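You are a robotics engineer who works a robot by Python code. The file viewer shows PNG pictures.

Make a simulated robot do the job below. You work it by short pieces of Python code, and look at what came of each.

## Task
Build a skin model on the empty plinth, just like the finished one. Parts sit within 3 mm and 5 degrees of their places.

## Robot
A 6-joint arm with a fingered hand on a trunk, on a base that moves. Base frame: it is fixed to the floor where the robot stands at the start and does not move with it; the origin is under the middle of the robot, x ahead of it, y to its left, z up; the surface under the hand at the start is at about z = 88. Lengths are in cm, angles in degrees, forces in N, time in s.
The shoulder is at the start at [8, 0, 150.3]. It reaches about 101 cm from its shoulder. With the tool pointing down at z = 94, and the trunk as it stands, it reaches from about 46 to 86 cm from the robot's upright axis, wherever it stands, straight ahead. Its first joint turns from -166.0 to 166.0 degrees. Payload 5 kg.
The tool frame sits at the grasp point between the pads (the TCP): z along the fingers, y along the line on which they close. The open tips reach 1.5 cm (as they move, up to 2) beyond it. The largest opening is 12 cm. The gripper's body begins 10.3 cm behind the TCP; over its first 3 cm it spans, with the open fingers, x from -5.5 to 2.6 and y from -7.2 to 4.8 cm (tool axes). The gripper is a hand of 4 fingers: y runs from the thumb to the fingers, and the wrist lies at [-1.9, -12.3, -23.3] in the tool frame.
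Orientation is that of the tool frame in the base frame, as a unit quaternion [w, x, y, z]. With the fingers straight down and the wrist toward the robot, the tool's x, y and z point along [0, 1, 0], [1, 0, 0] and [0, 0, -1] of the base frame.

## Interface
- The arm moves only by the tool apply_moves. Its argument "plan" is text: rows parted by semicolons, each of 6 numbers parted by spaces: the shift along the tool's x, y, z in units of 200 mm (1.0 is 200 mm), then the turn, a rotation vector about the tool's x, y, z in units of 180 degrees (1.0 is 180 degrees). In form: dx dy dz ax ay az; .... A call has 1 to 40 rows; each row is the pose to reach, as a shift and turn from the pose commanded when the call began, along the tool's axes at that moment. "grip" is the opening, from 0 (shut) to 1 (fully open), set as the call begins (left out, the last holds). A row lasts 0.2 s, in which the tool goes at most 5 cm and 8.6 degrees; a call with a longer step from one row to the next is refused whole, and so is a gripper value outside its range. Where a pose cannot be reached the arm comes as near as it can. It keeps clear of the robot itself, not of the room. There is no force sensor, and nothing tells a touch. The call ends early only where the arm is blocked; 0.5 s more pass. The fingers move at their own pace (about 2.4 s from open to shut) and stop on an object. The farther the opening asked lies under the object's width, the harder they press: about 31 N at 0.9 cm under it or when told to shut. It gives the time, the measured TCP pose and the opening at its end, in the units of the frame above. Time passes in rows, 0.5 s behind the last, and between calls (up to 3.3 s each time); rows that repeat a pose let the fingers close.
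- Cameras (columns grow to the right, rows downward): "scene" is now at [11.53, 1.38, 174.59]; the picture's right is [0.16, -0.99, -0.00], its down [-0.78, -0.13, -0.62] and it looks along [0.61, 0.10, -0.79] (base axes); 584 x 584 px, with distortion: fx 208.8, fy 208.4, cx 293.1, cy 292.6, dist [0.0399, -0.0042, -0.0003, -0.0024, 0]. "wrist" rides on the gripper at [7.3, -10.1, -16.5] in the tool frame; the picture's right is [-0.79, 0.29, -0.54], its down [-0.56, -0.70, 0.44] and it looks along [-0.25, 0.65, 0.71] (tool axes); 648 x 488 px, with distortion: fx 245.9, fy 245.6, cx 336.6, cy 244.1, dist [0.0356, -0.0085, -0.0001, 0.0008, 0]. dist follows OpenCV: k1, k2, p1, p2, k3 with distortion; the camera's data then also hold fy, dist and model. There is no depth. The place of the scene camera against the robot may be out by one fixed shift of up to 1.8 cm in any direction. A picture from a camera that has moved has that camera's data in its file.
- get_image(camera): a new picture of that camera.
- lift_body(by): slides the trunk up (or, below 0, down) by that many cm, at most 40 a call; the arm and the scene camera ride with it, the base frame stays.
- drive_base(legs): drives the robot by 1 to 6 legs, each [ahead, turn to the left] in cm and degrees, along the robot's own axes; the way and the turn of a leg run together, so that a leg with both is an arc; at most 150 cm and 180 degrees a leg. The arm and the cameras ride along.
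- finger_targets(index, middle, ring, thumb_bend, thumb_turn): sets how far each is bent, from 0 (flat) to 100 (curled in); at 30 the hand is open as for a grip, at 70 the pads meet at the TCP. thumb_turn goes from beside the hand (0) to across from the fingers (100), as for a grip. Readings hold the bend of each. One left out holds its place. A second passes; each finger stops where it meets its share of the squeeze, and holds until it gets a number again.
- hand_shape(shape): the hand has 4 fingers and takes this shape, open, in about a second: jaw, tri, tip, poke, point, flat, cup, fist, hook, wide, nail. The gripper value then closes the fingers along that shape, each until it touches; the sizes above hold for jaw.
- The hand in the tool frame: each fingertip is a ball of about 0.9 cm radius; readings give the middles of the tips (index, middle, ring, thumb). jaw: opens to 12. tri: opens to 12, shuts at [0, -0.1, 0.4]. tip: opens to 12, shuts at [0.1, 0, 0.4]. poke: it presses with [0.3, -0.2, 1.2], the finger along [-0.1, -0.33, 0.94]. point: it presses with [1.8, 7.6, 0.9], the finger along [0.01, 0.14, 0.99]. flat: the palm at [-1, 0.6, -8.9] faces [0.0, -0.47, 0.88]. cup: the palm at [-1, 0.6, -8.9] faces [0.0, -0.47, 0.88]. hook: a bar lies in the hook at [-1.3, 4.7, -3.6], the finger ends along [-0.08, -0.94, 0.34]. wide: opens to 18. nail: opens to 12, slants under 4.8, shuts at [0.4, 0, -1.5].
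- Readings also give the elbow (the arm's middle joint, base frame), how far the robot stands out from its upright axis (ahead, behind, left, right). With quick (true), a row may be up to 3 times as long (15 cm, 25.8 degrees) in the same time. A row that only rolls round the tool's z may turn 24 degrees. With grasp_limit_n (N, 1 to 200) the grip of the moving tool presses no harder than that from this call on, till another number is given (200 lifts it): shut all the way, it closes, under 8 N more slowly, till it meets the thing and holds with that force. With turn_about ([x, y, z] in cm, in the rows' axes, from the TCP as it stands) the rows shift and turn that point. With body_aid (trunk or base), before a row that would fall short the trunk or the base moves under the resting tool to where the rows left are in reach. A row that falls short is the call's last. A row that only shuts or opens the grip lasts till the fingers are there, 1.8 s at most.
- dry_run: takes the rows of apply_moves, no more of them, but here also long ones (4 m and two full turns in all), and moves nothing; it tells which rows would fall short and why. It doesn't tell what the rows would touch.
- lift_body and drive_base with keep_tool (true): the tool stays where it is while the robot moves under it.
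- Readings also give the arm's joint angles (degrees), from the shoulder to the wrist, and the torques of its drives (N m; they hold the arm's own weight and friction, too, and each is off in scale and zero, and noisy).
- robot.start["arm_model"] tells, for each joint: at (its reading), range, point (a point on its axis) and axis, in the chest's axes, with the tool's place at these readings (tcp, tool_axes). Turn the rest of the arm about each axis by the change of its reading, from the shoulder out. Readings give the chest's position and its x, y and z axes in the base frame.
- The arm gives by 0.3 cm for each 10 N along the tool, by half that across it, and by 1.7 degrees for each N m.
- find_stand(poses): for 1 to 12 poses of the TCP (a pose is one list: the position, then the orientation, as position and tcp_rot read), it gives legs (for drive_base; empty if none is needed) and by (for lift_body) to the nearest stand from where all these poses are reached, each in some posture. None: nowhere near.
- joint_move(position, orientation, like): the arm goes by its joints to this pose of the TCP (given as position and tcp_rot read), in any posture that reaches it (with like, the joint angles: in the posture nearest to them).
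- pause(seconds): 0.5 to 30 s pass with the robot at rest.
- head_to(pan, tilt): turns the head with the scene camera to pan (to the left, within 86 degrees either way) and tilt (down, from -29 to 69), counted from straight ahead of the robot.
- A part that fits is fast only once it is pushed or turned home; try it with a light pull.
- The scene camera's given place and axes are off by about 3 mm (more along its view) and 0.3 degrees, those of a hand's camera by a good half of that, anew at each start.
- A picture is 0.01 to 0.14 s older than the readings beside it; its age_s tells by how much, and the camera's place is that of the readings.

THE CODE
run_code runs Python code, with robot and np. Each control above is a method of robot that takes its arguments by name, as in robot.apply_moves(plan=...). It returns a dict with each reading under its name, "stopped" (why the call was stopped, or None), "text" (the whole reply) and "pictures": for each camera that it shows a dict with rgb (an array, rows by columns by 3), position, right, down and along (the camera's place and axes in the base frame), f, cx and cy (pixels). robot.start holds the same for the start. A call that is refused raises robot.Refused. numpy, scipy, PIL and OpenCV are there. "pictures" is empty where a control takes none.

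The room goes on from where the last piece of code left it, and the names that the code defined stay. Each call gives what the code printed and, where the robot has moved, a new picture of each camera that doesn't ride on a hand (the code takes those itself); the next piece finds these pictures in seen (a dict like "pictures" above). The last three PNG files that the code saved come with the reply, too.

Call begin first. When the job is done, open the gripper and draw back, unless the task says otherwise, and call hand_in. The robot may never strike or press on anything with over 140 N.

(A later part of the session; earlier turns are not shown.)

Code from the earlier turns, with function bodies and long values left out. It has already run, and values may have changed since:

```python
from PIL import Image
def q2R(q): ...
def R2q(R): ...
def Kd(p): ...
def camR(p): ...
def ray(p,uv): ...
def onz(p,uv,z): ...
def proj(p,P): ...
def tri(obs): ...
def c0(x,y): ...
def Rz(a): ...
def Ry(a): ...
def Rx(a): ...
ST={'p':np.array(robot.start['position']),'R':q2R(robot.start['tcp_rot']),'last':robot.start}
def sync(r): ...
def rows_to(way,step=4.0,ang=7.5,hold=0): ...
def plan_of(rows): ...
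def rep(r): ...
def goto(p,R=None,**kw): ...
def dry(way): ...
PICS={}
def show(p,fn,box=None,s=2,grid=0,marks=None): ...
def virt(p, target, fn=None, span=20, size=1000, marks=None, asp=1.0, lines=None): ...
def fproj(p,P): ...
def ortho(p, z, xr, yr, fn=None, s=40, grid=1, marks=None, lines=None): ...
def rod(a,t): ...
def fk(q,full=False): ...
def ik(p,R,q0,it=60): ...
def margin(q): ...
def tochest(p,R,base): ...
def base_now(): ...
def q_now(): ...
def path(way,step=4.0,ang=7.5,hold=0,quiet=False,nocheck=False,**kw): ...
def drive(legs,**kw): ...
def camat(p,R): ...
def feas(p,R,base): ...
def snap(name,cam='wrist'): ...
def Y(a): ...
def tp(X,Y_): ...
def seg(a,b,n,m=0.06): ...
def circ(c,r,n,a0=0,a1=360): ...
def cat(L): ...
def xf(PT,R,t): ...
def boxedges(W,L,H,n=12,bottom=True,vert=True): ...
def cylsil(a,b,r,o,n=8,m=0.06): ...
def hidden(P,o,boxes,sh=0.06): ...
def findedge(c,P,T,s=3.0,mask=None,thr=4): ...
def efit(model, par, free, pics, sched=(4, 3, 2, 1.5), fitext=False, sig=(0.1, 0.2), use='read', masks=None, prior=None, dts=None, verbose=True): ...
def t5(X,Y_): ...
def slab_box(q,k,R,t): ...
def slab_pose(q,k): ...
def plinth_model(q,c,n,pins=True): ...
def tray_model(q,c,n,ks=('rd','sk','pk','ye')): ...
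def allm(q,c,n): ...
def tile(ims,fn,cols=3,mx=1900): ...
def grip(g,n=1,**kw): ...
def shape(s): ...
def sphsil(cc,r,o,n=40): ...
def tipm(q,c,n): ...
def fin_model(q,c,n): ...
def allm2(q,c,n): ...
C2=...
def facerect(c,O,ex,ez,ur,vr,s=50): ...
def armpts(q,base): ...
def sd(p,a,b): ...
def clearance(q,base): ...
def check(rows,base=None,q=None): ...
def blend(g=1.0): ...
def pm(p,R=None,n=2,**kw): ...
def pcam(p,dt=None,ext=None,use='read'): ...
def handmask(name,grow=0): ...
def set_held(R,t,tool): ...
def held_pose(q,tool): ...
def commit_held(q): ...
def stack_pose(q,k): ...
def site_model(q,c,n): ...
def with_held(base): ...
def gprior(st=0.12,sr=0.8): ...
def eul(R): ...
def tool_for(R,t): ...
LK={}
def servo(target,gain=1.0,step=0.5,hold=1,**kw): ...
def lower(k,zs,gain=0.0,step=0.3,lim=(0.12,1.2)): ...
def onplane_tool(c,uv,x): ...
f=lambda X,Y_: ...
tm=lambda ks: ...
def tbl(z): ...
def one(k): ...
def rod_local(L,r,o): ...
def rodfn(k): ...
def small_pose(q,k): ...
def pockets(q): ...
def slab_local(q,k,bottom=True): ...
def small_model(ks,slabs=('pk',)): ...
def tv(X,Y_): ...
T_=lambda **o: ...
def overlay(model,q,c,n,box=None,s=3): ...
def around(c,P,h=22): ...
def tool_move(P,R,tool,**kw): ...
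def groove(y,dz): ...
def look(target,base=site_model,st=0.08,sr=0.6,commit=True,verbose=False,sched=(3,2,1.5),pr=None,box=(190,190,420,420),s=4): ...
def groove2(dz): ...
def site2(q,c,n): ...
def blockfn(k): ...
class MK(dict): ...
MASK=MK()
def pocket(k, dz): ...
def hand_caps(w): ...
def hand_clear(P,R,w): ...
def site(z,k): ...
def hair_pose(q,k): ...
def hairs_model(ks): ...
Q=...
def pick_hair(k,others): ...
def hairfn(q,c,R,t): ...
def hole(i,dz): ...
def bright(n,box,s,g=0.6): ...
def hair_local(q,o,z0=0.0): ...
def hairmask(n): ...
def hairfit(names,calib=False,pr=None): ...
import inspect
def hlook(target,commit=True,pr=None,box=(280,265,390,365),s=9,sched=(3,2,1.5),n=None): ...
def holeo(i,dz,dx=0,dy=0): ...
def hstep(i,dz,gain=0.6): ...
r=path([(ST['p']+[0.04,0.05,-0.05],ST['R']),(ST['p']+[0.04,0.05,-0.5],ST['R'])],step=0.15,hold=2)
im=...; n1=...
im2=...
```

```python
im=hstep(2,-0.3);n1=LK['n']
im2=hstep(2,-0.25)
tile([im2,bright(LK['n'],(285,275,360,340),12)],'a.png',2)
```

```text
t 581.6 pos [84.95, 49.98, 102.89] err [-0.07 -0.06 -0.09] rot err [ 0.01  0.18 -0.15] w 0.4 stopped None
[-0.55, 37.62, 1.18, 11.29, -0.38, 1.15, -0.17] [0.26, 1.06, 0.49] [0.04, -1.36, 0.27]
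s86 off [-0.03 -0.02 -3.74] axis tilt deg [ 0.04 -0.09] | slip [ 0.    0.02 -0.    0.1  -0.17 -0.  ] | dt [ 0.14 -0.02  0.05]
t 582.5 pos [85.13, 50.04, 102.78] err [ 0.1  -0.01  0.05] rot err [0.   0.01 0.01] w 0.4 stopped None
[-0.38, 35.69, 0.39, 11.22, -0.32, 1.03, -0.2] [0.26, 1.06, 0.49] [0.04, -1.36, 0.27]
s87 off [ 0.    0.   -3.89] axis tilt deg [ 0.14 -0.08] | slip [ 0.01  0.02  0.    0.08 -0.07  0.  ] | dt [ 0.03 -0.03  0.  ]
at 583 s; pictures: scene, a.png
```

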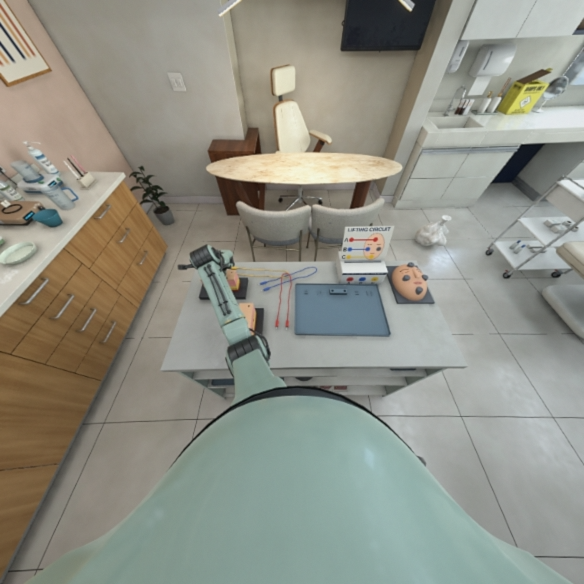

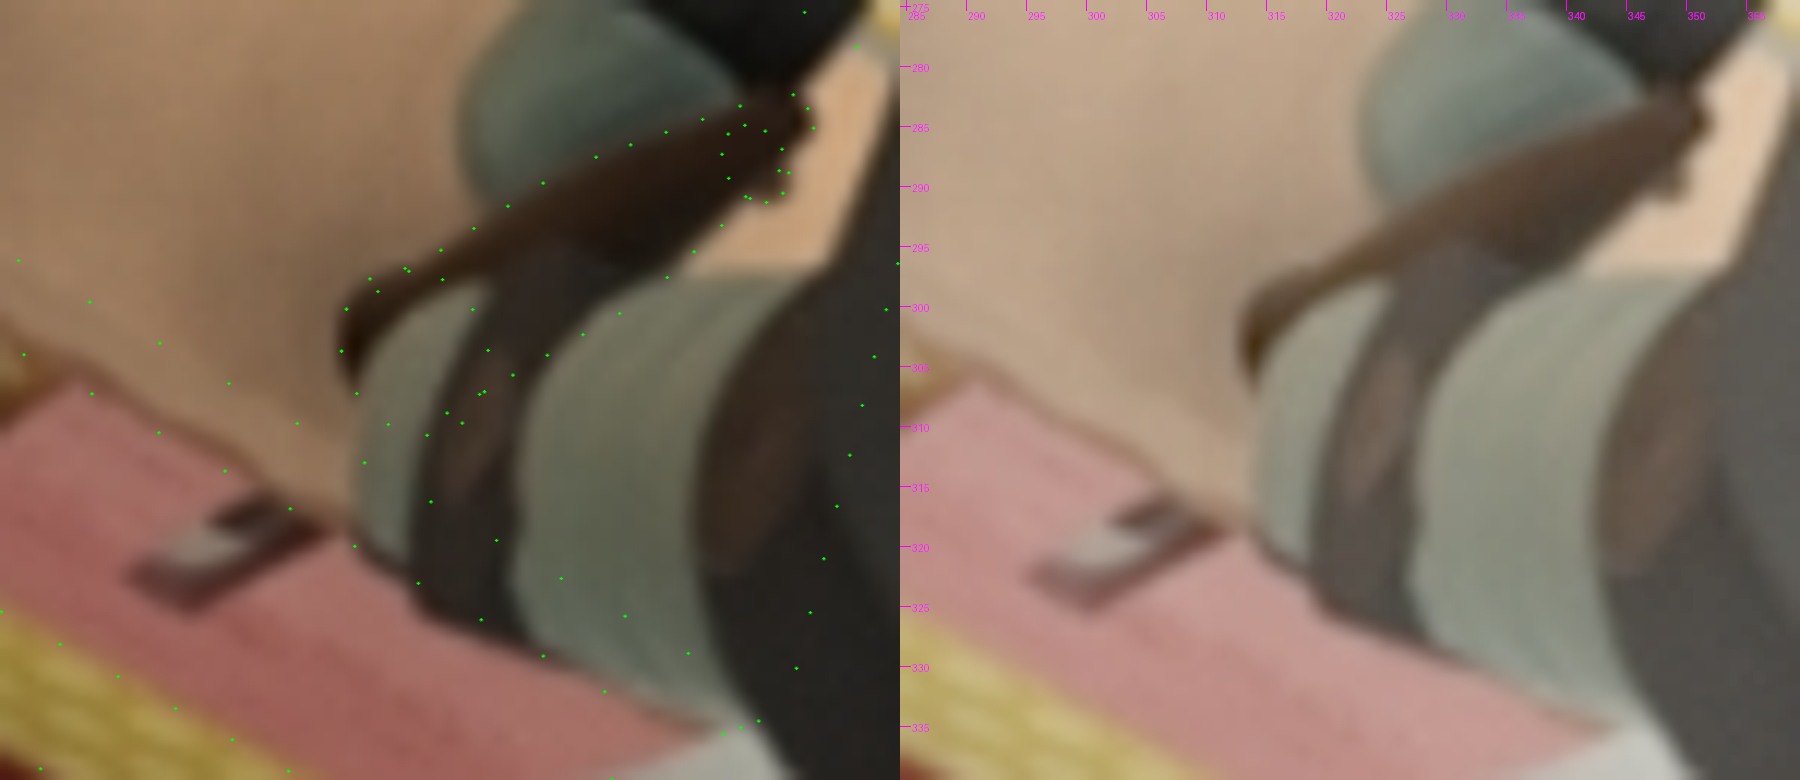

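```python
im2=hstep(2,-0.2)
tile([im2,bright(LK['n'],(285,275,360,340),12)],'a.png',2)
```

```text
t 583.4 pos [85.14, 50.06, 102.74] err [0.11 0.01 0.21] rot err [ 0.09  0.09 -0.15] w 0.42 stopped None
[-0.45, 33.13, 0.71, 10.32, -0.14, 0.69, -0.03] [0.26, 1.06, 0.49] [0.04, -1.36, 0.27]
s88 off [ 0.02  0.01 -3.94] axis tilt deg [ 0.41 -0.02] | slip [ 0.01 -0.01  0.   -0.02  0.26  0.  ] | dt [ 0.04 -0.03 -0.01]
at 583 s; pictures: scene, a.png
```

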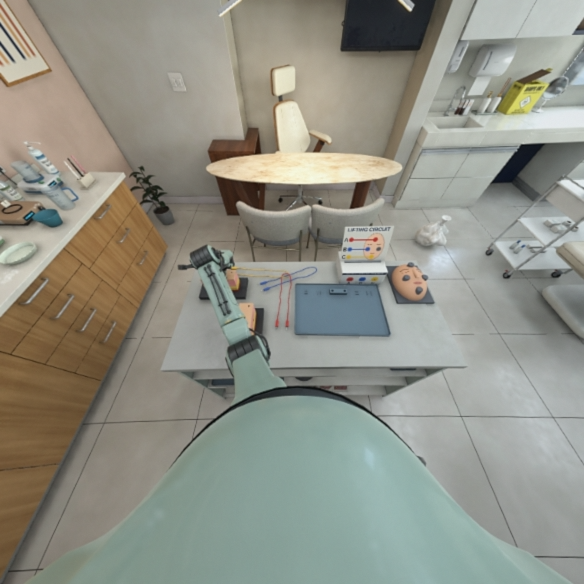

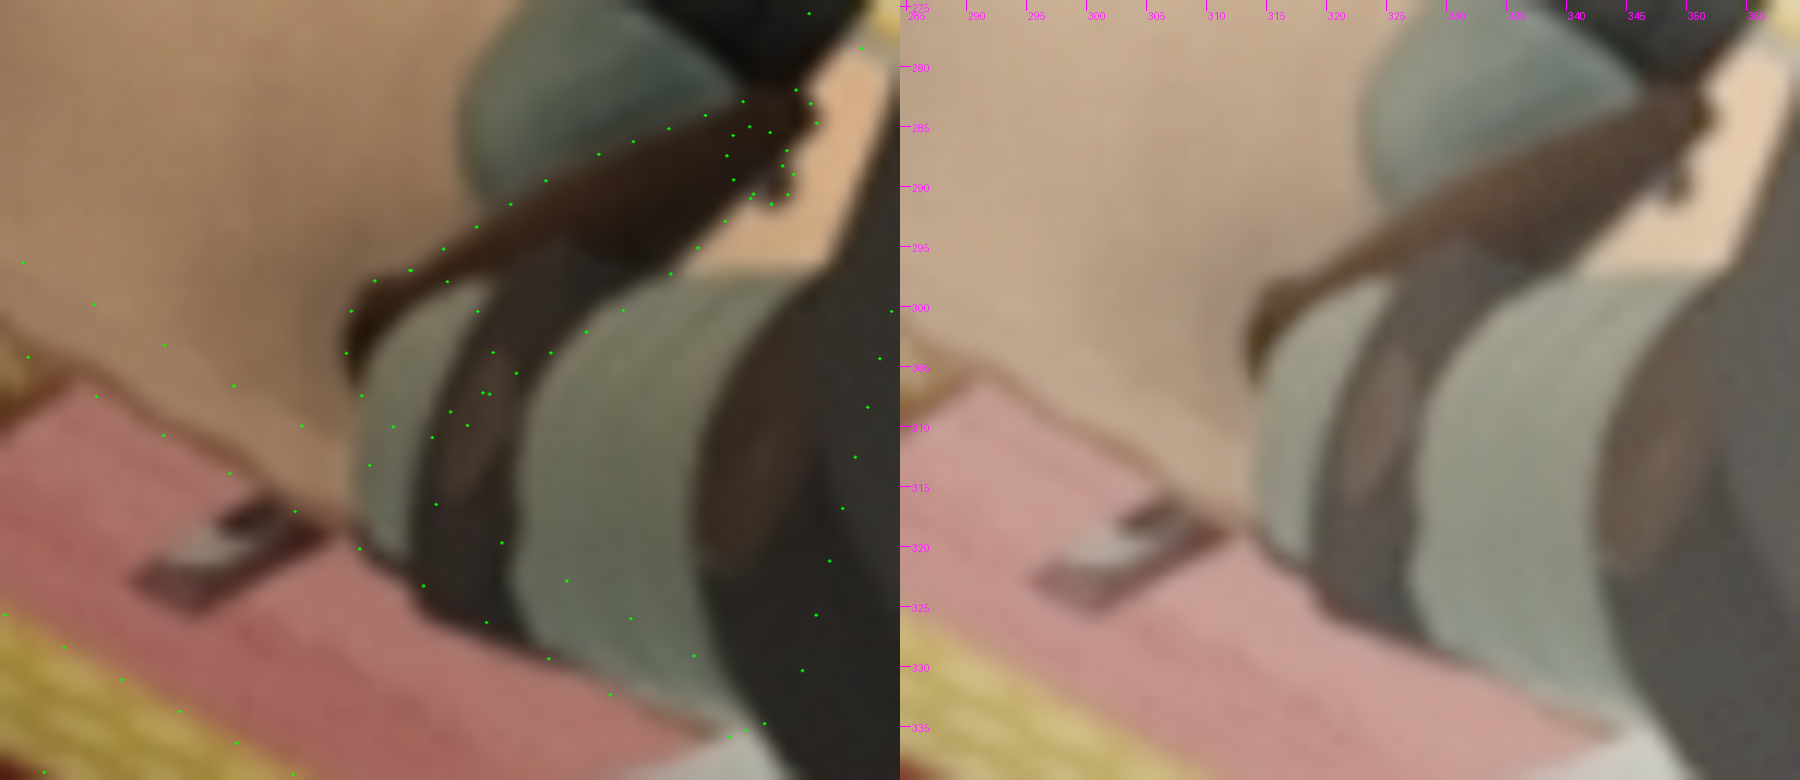

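```python
r=goto(ST['p']+[0,0,0.17],ST['R'],step=0.2,hold=1,quiet=True)
r=grip(2.6/12,6);print(r['width'],r['fingertips'][0],r['fingertips'][3]);snap('h2r')
r=goto(ST['p']+[0,0,2.0],ST['R'],step=0.5,hold=1);snap('h2s')
r=goto(ST['p']+[0,0,5.0],ST['R'],step=1,hold=1);snap('h2t')
tile([bright(n,(215,240,365,370),6) for n in('h2r','h2s','h2t','h1r')],'a.png',2)
```

```text
2.36 [0.08, 2.23, 0.55] [-0.01, -2.38, 0.34]
t 587.4 pos [85.06, 50.05, 104.69] err [ 0.03 -0.   -0.01] rot err [0.   0.01 0.01] w 2.36 stopped None
t 588.9 pos [85.08, 50.08, 109.74] err [0.05 0.03 0.04] rot err [-0.07  0.1  -0.15] w 2.36 stopped None
at 589 s; pictures: scene, a.png
```

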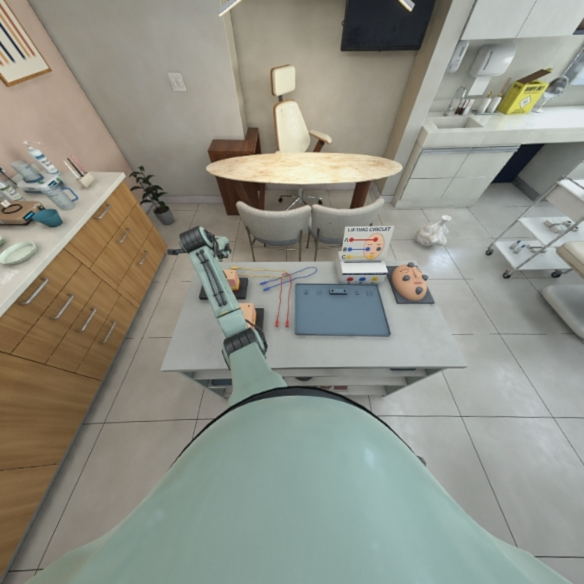

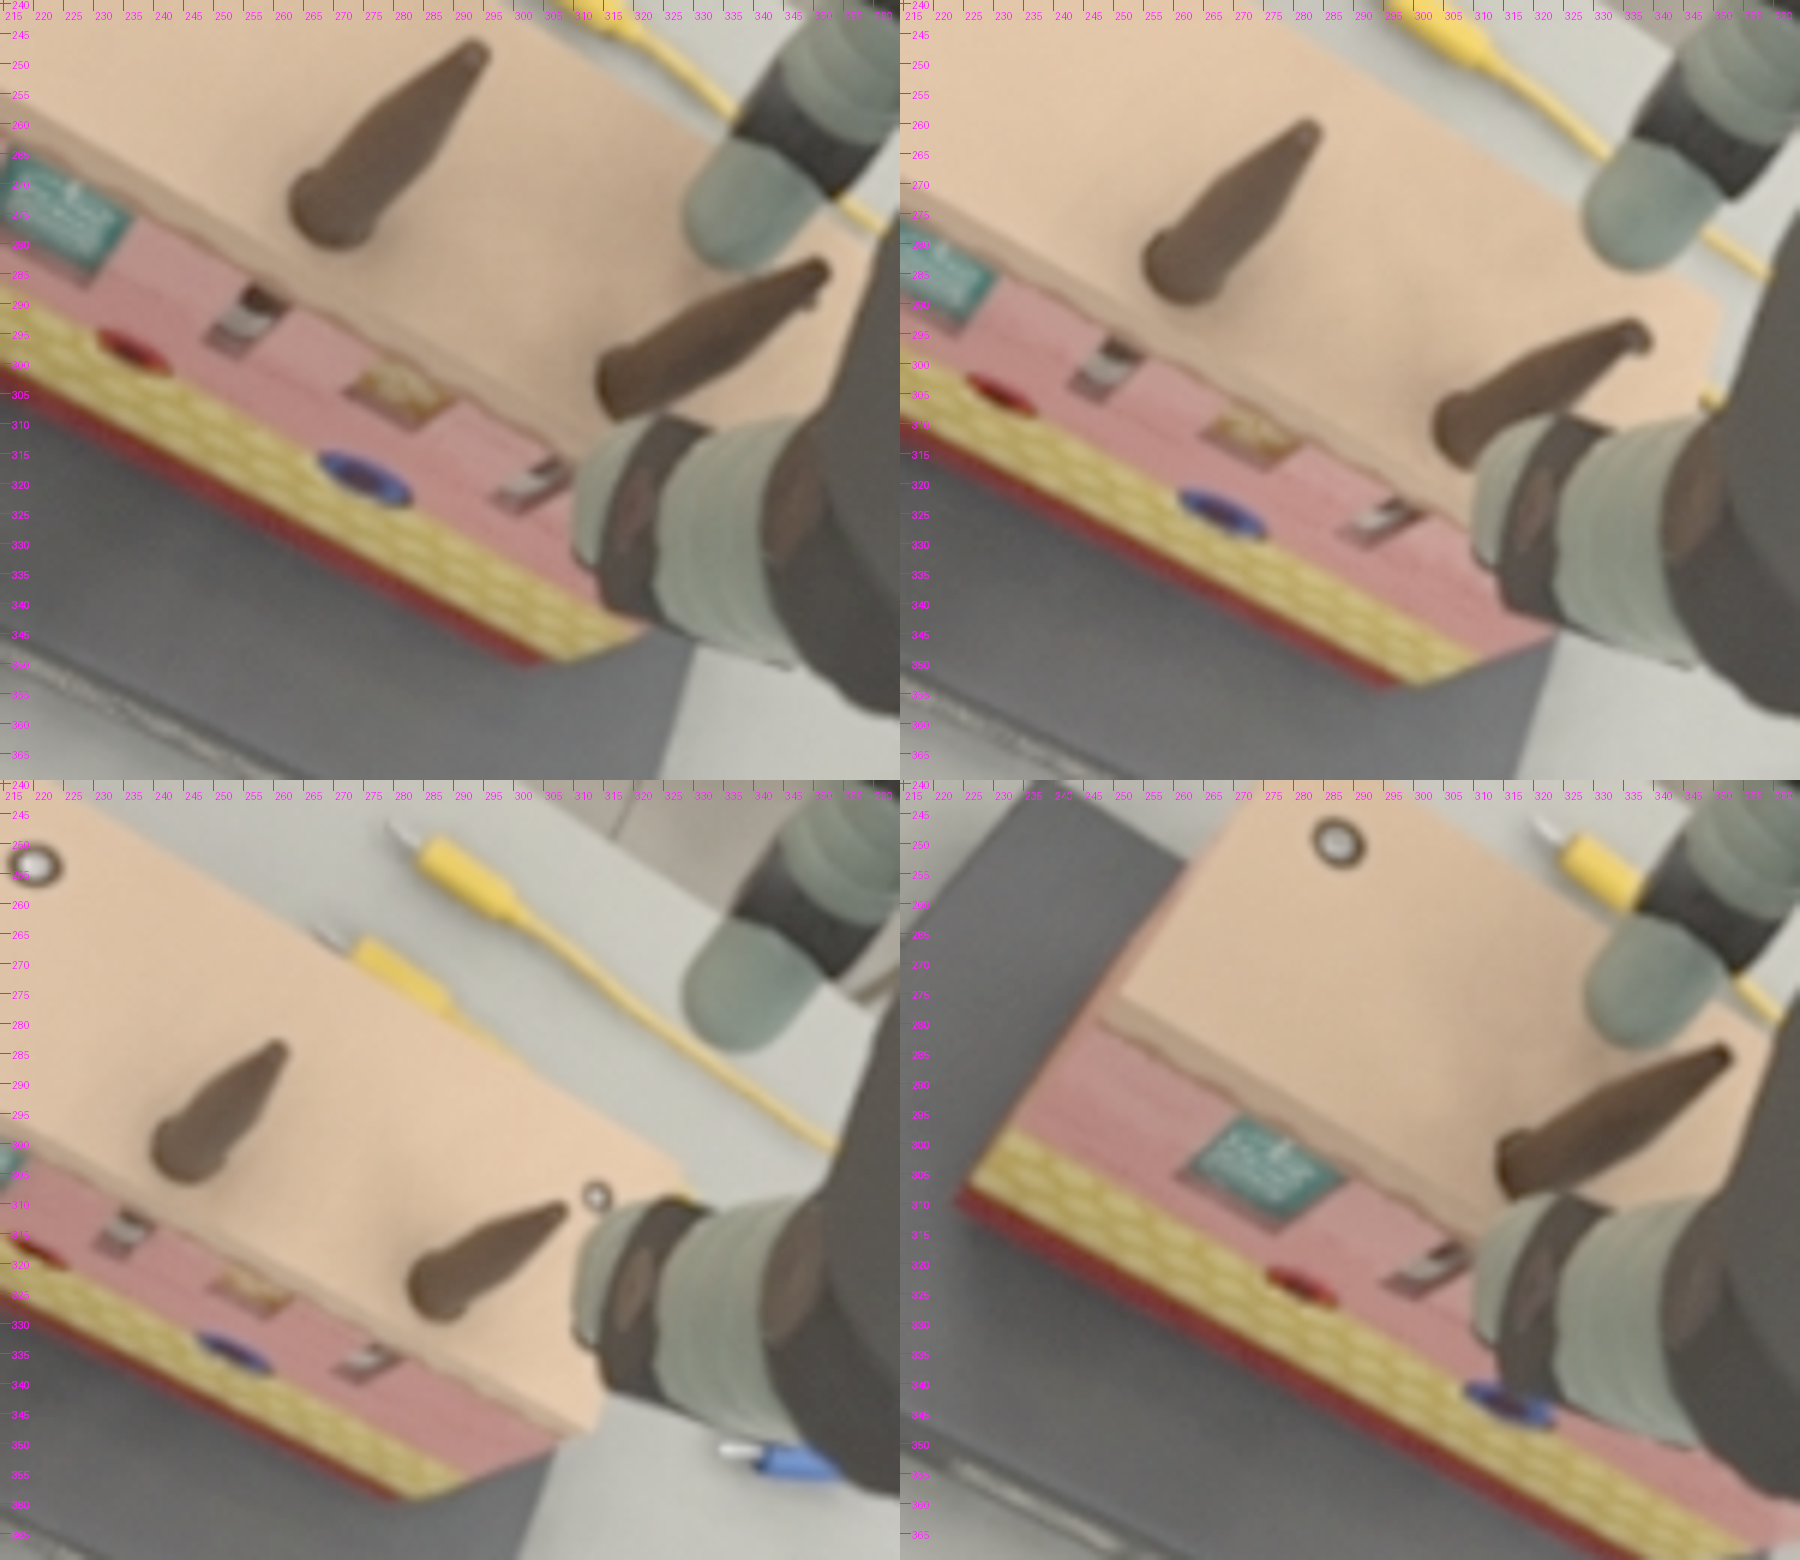

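```python
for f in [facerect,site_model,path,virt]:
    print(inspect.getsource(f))
for n in PICS:
    st=PICS[n]['st'];R=q2R(st['tcp_rot'])
    if abs(R[2,2])<0.97: print(n,np.round(st['position'],1),np.round(R[:,2],2),np.round(R[:,1],2),np.round(PICS[n]['position'],1))
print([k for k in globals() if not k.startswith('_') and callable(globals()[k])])
print({k:round(float(v),2) for k,v in Q.items()})
```

```text
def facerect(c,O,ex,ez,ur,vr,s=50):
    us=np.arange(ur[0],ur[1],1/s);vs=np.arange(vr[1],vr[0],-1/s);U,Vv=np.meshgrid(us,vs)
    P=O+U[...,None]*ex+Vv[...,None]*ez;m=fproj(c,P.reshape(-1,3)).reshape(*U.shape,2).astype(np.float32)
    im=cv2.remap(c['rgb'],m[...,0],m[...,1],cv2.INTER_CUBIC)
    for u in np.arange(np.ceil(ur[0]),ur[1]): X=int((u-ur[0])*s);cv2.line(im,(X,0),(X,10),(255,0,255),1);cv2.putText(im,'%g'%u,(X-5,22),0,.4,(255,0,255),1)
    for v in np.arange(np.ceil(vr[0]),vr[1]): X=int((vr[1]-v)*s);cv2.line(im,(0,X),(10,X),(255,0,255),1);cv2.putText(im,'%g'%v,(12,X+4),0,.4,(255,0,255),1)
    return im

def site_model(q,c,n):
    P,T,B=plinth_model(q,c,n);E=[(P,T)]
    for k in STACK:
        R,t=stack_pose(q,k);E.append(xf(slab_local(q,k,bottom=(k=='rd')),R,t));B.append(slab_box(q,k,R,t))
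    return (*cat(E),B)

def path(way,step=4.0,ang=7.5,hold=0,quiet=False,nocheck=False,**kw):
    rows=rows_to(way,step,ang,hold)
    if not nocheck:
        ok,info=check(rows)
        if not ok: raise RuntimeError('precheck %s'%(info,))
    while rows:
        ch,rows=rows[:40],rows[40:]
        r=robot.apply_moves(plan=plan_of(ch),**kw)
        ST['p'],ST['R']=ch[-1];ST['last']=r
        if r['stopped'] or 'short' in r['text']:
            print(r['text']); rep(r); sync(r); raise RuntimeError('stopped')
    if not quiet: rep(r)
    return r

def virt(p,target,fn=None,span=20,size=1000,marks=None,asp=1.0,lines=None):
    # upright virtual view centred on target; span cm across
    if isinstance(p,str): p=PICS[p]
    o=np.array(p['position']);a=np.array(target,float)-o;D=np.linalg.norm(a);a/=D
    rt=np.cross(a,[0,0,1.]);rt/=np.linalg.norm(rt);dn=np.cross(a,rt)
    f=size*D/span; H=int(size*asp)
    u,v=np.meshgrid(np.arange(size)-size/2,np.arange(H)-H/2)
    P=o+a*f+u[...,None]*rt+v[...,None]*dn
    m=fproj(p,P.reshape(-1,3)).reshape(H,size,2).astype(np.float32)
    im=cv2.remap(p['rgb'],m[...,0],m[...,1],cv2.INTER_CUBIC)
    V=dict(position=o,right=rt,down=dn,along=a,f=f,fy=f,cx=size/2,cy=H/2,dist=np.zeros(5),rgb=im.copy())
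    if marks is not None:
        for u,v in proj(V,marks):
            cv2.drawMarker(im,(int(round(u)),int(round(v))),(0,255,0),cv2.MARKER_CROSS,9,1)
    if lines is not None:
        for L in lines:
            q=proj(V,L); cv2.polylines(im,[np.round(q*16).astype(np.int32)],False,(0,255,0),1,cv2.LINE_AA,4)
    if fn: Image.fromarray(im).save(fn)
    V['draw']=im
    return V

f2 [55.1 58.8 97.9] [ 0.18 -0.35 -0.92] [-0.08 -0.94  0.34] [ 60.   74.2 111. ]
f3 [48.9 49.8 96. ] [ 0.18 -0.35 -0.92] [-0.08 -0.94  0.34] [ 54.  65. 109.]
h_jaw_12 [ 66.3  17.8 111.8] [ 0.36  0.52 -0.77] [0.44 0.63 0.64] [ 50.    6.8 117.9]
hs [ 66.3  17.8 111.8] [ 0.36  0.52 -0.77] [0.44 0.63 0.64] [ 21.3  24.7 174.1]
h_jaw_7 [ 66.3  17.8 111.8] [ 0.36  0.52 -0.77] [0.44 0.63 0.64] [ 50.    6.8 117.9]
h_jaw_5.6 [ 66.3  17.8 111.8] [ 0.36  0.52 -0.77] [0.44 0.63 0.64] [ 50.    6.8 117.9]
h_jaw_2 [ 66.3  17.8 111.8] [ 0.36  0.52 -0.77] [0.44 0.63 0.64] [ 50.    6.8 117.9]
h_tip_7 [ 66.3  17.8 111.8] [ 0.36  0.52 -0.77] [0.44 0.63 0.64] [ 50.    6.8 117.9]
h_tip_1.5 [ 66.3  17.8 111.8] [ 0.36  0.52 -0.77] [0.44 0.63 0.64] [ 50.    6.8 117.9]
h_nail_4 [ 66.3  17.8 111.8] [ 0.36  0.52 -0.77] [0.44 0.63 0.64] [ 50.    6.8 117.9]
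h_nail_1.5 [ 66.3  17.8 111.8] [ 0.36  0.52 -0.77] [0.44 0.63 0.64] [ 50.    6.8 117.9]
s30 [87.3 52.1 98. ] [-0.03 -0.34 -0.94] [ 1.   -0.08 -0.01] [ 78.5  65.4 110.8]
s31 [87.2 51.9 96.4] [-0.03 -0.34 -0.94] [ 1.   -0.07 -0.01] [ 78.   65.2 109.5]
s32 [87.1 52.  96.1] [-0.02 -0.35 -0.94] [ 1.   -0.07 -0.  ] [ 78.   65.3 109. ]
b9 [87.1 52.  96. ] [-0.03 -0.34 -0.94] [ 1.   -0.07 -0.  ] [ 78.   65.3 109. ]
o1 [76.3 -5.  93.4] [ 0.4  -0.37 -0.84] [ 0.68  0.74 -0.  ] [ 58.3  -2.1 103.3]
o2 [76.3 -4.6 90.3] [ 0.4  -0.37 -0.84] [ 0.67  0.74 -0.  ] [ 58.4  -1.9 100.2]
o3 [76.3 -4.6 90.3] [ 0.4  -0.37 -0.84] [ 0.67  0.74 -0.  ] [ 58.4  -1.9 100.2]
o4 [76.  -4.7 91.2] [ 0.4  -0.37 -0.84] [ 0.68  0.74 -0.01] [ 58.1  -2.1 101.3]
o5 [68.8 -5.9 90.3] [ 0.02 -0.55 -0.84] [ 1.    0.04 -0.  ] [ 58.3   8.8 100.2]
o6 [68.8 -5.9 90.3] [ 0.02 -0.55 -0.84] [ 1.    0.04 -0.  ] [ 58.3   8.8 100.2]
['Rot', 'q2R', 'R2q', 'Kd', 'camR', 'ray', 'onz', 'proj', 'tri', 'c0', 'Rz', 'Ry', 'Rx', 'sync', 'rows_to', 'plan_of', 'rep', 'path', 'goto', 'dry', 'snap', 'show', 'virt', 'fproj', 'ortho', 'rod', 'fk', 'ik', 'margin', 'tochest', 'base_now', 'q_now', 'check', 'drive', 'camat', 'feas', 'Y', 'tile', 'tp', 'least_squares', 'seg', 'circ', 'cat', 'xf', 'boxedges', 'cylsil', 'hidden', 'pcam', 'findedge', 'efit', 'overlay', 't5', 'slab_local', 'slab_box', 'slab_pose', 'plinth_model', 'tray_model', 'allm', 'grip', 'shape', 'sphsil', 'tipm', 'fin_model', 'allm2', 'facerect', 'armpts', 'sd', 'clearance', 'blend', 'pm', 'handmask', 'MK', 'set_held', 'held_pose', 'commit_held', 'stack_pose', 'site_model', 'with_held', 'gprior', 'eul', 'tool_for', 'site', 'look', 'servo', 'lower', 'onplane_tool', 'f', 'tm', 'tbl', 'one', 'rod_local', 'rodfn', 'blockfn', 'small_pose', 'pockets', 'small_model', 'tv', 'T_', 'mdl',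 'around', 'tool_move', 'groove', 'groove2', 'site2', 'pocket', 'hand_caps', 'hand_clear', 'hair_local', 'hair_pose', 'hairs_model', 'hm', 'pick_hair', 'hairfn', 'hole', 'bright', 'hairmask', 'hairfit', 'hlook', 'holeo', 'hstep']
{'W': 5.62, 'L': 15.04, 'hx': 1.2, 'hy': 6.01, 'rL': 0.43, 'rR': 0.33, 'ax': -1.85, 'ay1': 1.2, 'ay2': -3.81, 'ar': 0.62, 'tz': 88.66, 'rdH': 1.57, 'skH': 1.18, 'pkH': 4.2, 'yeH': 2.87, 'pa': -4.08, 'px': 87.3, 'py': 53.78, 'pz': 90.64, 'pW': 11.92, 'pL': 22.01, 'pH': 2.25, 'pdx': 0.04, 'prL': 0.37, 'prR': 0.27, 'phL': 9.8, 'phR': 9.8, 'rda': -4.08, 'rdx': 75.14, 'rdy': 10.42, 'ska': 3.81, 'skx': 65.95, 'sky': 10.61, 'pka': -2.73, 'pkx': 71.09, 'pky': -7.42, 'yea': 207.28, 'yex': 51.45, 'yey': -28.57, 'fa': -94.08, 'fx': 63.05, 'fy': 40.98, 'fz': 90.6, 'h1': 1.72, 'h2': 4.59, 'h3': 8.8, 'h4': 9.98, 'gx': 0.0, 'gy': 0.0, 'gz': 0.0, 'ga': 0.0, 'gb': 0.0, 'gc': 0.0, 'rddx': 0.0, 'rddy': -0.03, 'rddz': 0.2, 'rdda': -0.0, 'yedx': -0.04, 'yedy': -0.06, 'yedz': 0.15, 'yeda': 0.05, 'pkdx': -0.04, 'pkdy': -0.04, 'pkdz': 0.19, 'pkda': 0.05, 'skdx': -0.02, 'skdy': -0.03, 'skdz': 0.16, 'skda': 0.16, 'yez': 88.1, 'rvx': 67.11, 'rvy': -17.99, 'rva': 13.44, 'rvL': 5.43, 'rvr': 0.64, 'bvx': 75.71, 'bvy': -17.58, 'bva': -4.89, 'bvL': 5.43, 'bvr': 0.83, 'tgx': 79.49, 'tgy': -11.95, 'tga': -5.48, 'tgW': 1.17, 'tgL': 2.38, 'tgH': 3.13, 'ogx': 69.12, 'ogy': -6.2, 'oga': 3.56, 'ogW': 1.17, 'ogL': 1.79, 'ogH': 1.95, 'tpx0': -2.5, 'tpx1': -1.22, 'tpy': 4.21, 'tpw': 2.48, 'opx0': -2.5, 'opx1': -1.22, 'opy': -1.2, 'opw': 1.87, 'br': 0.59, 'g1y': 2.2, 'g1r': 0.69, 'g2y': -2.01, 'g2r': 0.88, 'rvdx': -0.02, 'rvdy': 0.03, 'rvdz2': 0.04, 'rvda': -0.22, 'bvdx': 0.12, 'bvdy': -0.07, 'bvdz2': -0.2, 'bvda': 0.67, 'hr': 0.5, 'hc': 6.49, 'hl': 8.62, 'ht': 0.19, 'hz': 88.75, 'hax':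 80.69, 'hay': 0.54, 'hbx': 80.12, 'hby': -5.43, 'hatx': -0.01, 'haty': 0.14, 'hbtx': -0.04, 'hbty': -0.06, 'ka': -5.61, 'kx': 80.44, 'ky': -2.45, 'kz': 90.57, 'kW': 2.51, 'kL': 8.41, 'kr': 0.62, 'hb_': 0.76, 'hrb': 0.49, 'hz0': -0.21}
at 589 s; pictures: none, as the robot has not moved
```

```python
Rv=Rz(90)@q2R(PICS['f2']['st']['tcp_rot']);print(Rv)
R=ST['R']
r=path([([85,50,112],R,1.5),([76,56,112],R,3),([76,56,110],Rv,3)],hold=2);snap('z1')
r=path([([76,56,103],Rv,2)],hold=2);snap('z2');print(r['elbow'],r['joint angles'])
tile([PICS['z1']['rgb'],PICS['z2']['rgb']],'a.png',2)
```

```text
[[ 0.01  0.94  0.35]
 [ 0.98 -0.08  0.18]
 [ 0.19  0.34 -0.92]]
t 591.3 pos [76.01, 56.0, 109.85] err [ 0.01  0.   -0.15] rot err [0.19 0.03 0.2 ] w 2.36 stopped None
t 592.5 pos [75.82, 56.05, 103.07] err [-0.18  0.05  0.07] rot err [0.19 0.03 0.2 ] w 2.36 stopped None
[28.54, 32.1, 111.48] [-39.1, 13.0, 0.0, 97.6, -27.5, -58.7, 43.9]
at 593 s; pictures: scene, a.png
```

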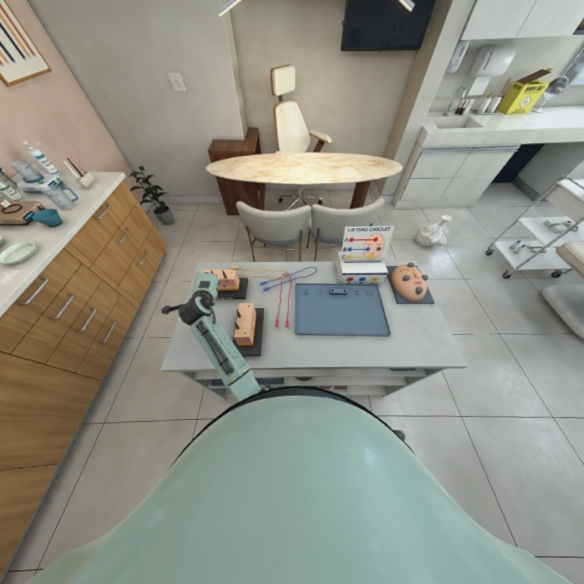

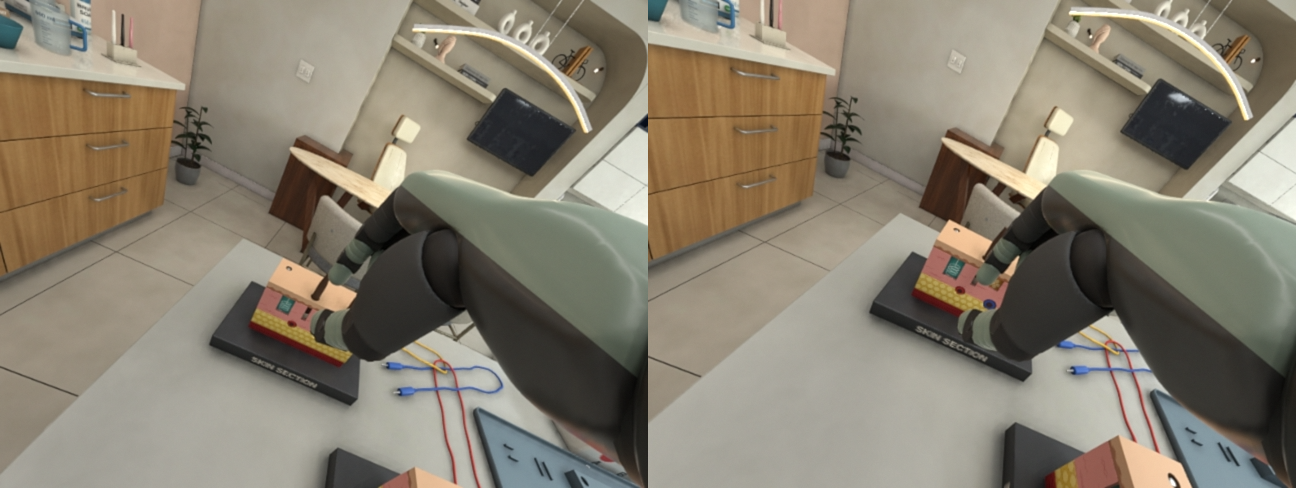

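```python
cam=np.array(PICS['z2']['position']);Rr=Rz(-24);P=cam+Rr@(ST['p']-cam)+[0,0,1.5];print(P)
r=path([(P,Rr@Rv,2)],hold=2);snap('z3')
q,_,D,C=efit(site_model,Q,[],['z3'],sched=(4,3,2,1.5),sig=(0.1,0.15),masks=MASK)
Rn=Rz(Q['pa']);On=np.array([Q['px'],Q['py'],Q['pz']])+Rn@[-Q['W']/2,0,0]
Rf=Rz(Q['fa']);Of=np.array([Q['fx'],Q['fy'],Q['fz']])+Rf@[-Q['W']/2,0,0]
a=facerect(C['z3'],On,-Rn[:,1],np.array([0,0,1.]),(-9,9),(-1,17),50)
b=facerect(C2['f2'],Of,-Rf[:,1],np.array([0,0,1.]),(-9,9),(-1,17),50)
tile([a,b],'a.png',2);Image.fromarray(PICS['z3']['rgb']).resize((1296,976),Image.BICUBIC).save('b.png');print(C['z3']['position'],C2['f2']['position'])
```

```text
[ 72.7   50.31 104.5 ]
t 593.9 pos [72.59, 50.23, 104.66] err [-0.11 -0.08  0.16] rot err [-0.15 -0.28 -0.03] w 2.36 stopped None

z3 281 mad 0.16 [ 0.17  0.05  0.07  0.08 -0.02 -0.04]
[ 61.07  60.97 117.68] [ 59.9   73.96 111.02]
at 594 s; pictures: scene, a.png, b.png
```

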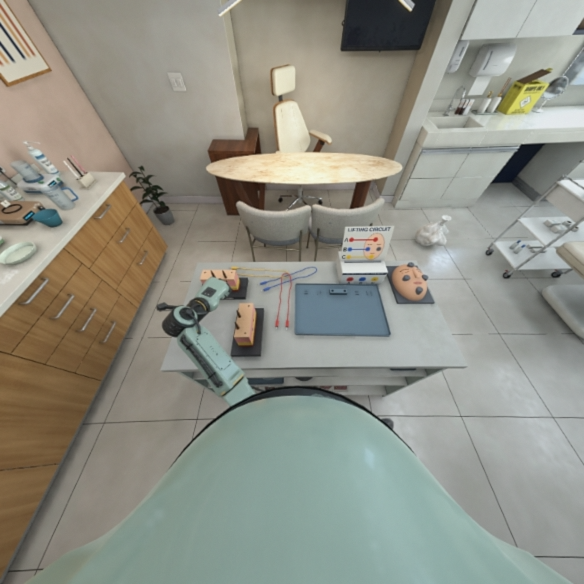

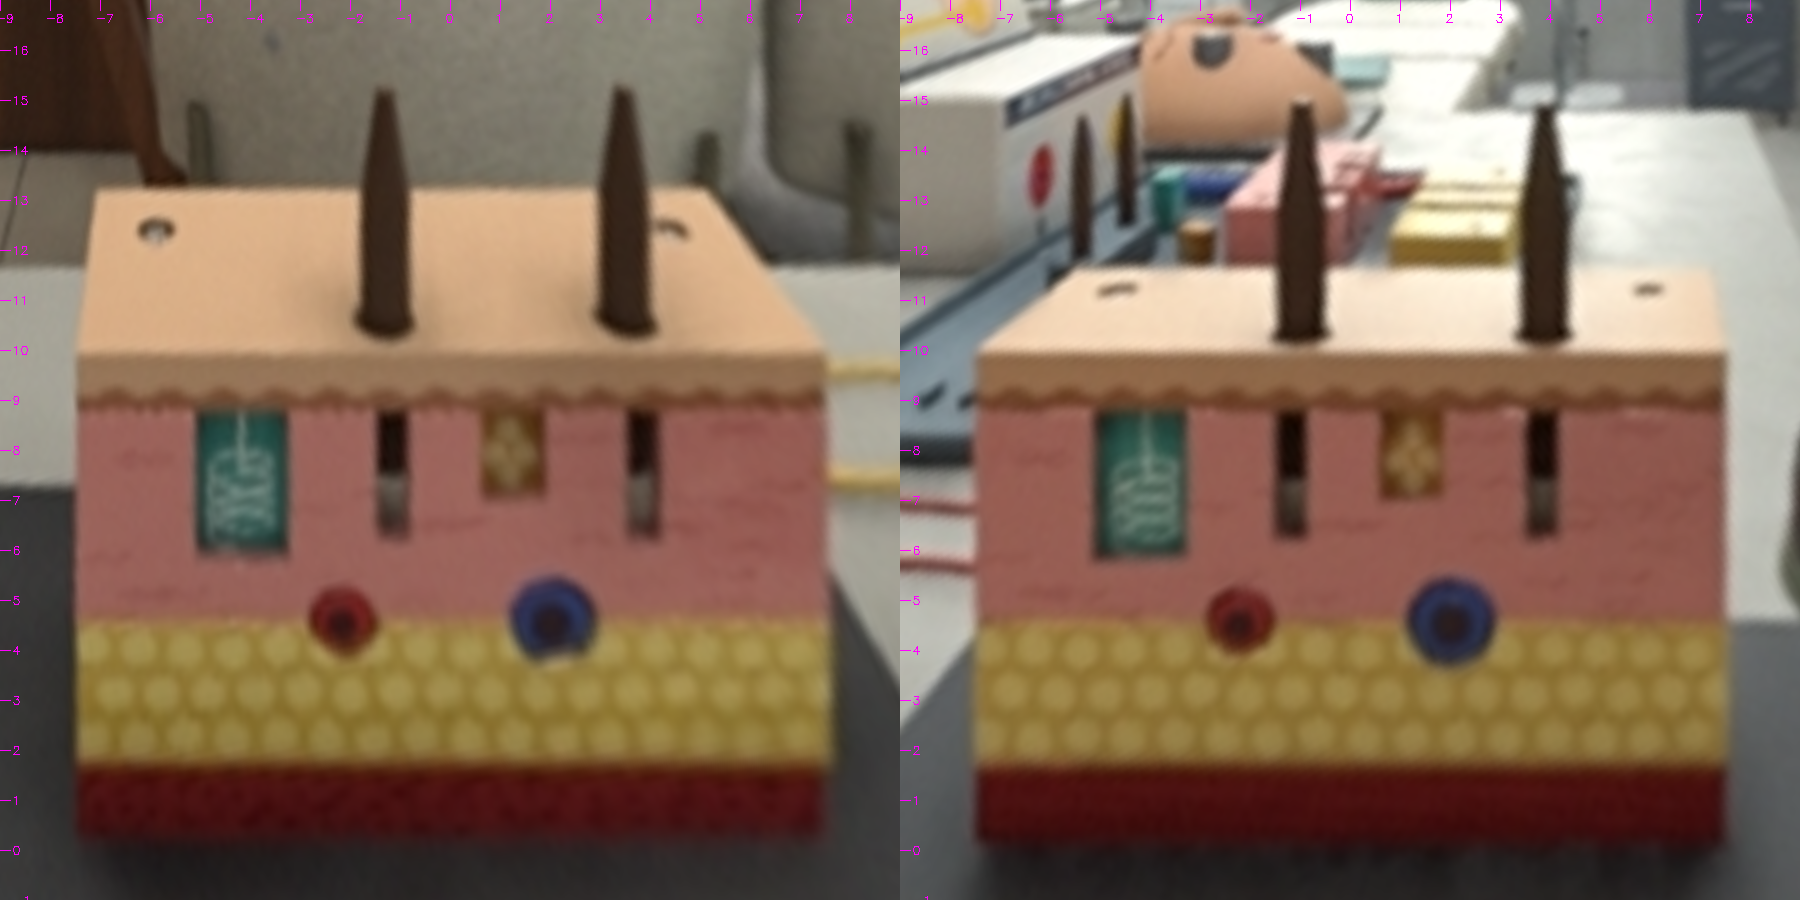

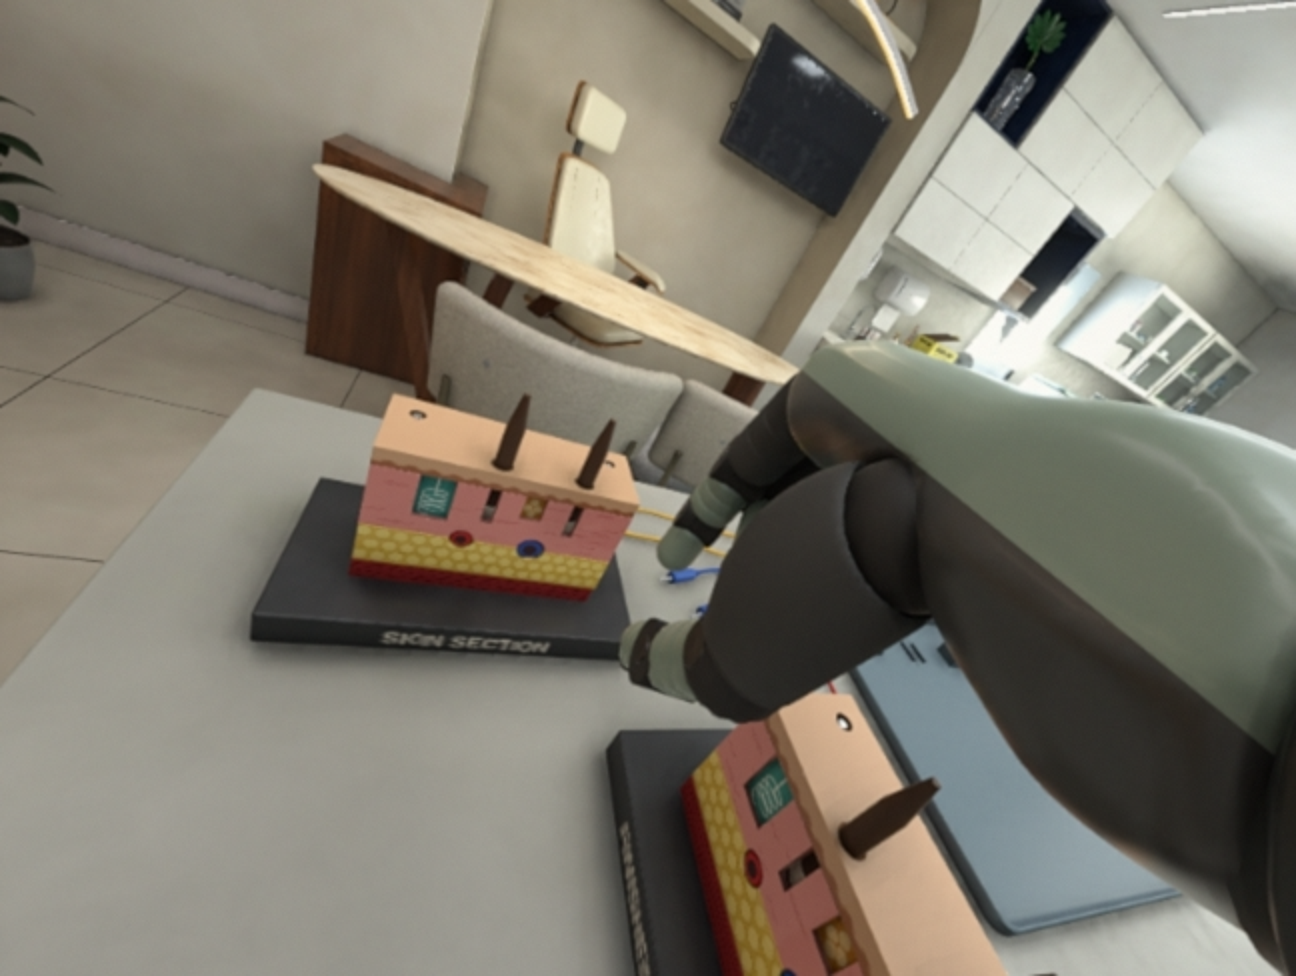

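```python
On2=np.array([Q['px'],Q['py'],Q['pz']])+Rn@[Q['ax'],0,0];Of2=np.array([Q['fx'],Q['fy'],Q['fz']])+Rf@[Q['ax'],0,0]
a=facerect(C['z3'],On2,-Rn[:,1],np.array([0,0,1.]),(-4,6),(5,16),70)
b=facerect(C2['f2'],Of2,-Rf[:,1],np.array([0,0,1.]),(-4,6),(5,16),70)
tile([a,b],'a.png',2)
def hfin(q,c,n):
    P,T,B=site_model(q,c,n);E=[(P,T)]
    for i in(1,2):
        R0,t0=stack_pose(q,'sk');R=R0@Rx(q['H%dtx'%i])@Ry(q['H%dty'%i]);t=t0+R0@[q['ax']+q['H%dx'%i],q['ay%d'%i]+q['H%dy'%i],0]+R@[0,0,q['H%dz'%i]]
        E.append(xf(hair_local(q,R.T@(c['position']-t),4.6),R,t))
    for k,y,r_ in(('R',q['g1y'],q['rvr']),('B',q['g2y'],q['bvr'])):
        a=np.radians(np.arange(0,360,20))[:,None];ey=np.array([0,1.,0]);ez=np.array([0,0,1.])
        ctr=np.array([-q['W']/2+0.09+q['V'+k+'x'],y+q['V'+k+'y'],4.55+q['V'+k+'z']])
        E.append(xf((ctr+q['V'+k+'r']*(np.cos(a)*ey+np.sin(a)*ez),-np.sin(a)*ey+np.cos(a)*ez),Rz(q['pa']),np.array([q['px'],q['py'],q['pz']])))
    return (*cat(E),B)
Q2=dict(Q)
for i in(1,2): Q2.update({'H%dtx'%i:0,'H%dty'%i:0,'H%dx'%i:0,'H%dy'%i:0,'H%dz'%i:-3.9})
Q2.update(VRx=0,VRy=0,VRz=0,VRr=0.3,VBx=0,VBy=0,VBz=0,VBr=0.42)
free=['H%d%s'%(i,s) for i in(1,2) for s in('tx','ty','x','y','z')]
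q,_,D,CC=efit(hfin,Q2,free,['z3','z1','h2t','h2s'],sched=(3,2,1.5),sig=(0.1,0.15),masks=MASK)
ims=[]
for n in ['z3','h2s','h1r','s70']:
    c=CC[n] if n in CC else efit(site_model,Q,[],[n],sched=(3,2,1.5),sig=(0.1,0.15),masks=MASK,verbose=False)[3][n]
    ims.append(facerect(c,On,-Rn[:,1],np.array([0,0,1.]),(-5.5,4.5),(2.5,9.5),85))
tile(ims,'b.png',2)
```

```text
H1tx=0.45(0.56) H1ty=2.61(2.49) H1x=-0.23(0.19) H1y=0.03(0.04) H1z=-3.92(0.06) H2tx=0.83(0.94) H2ty=2.07(1.70) H2x=-0.16(0.11) H2y=0.08(0.06) H2z=-3.92(0.06)
z3 361 mad 0.12 [ 0.16  0.05  0.07  0.09 -0.03 -0.04]
z1 254 mad 0.13 [ 0.18 -0.02  0.1   0.05 -0.09 -0.04]
h2t 344 mad 0.18 [ 0.12 -0.03  0.02  0.07 -0.03  0.09]
h2s 311 mad 0.17 [ 0.14  0.01  0.07  0.04 -0.   -0.02]
at 594 s; pictures: a.png, b.png
```

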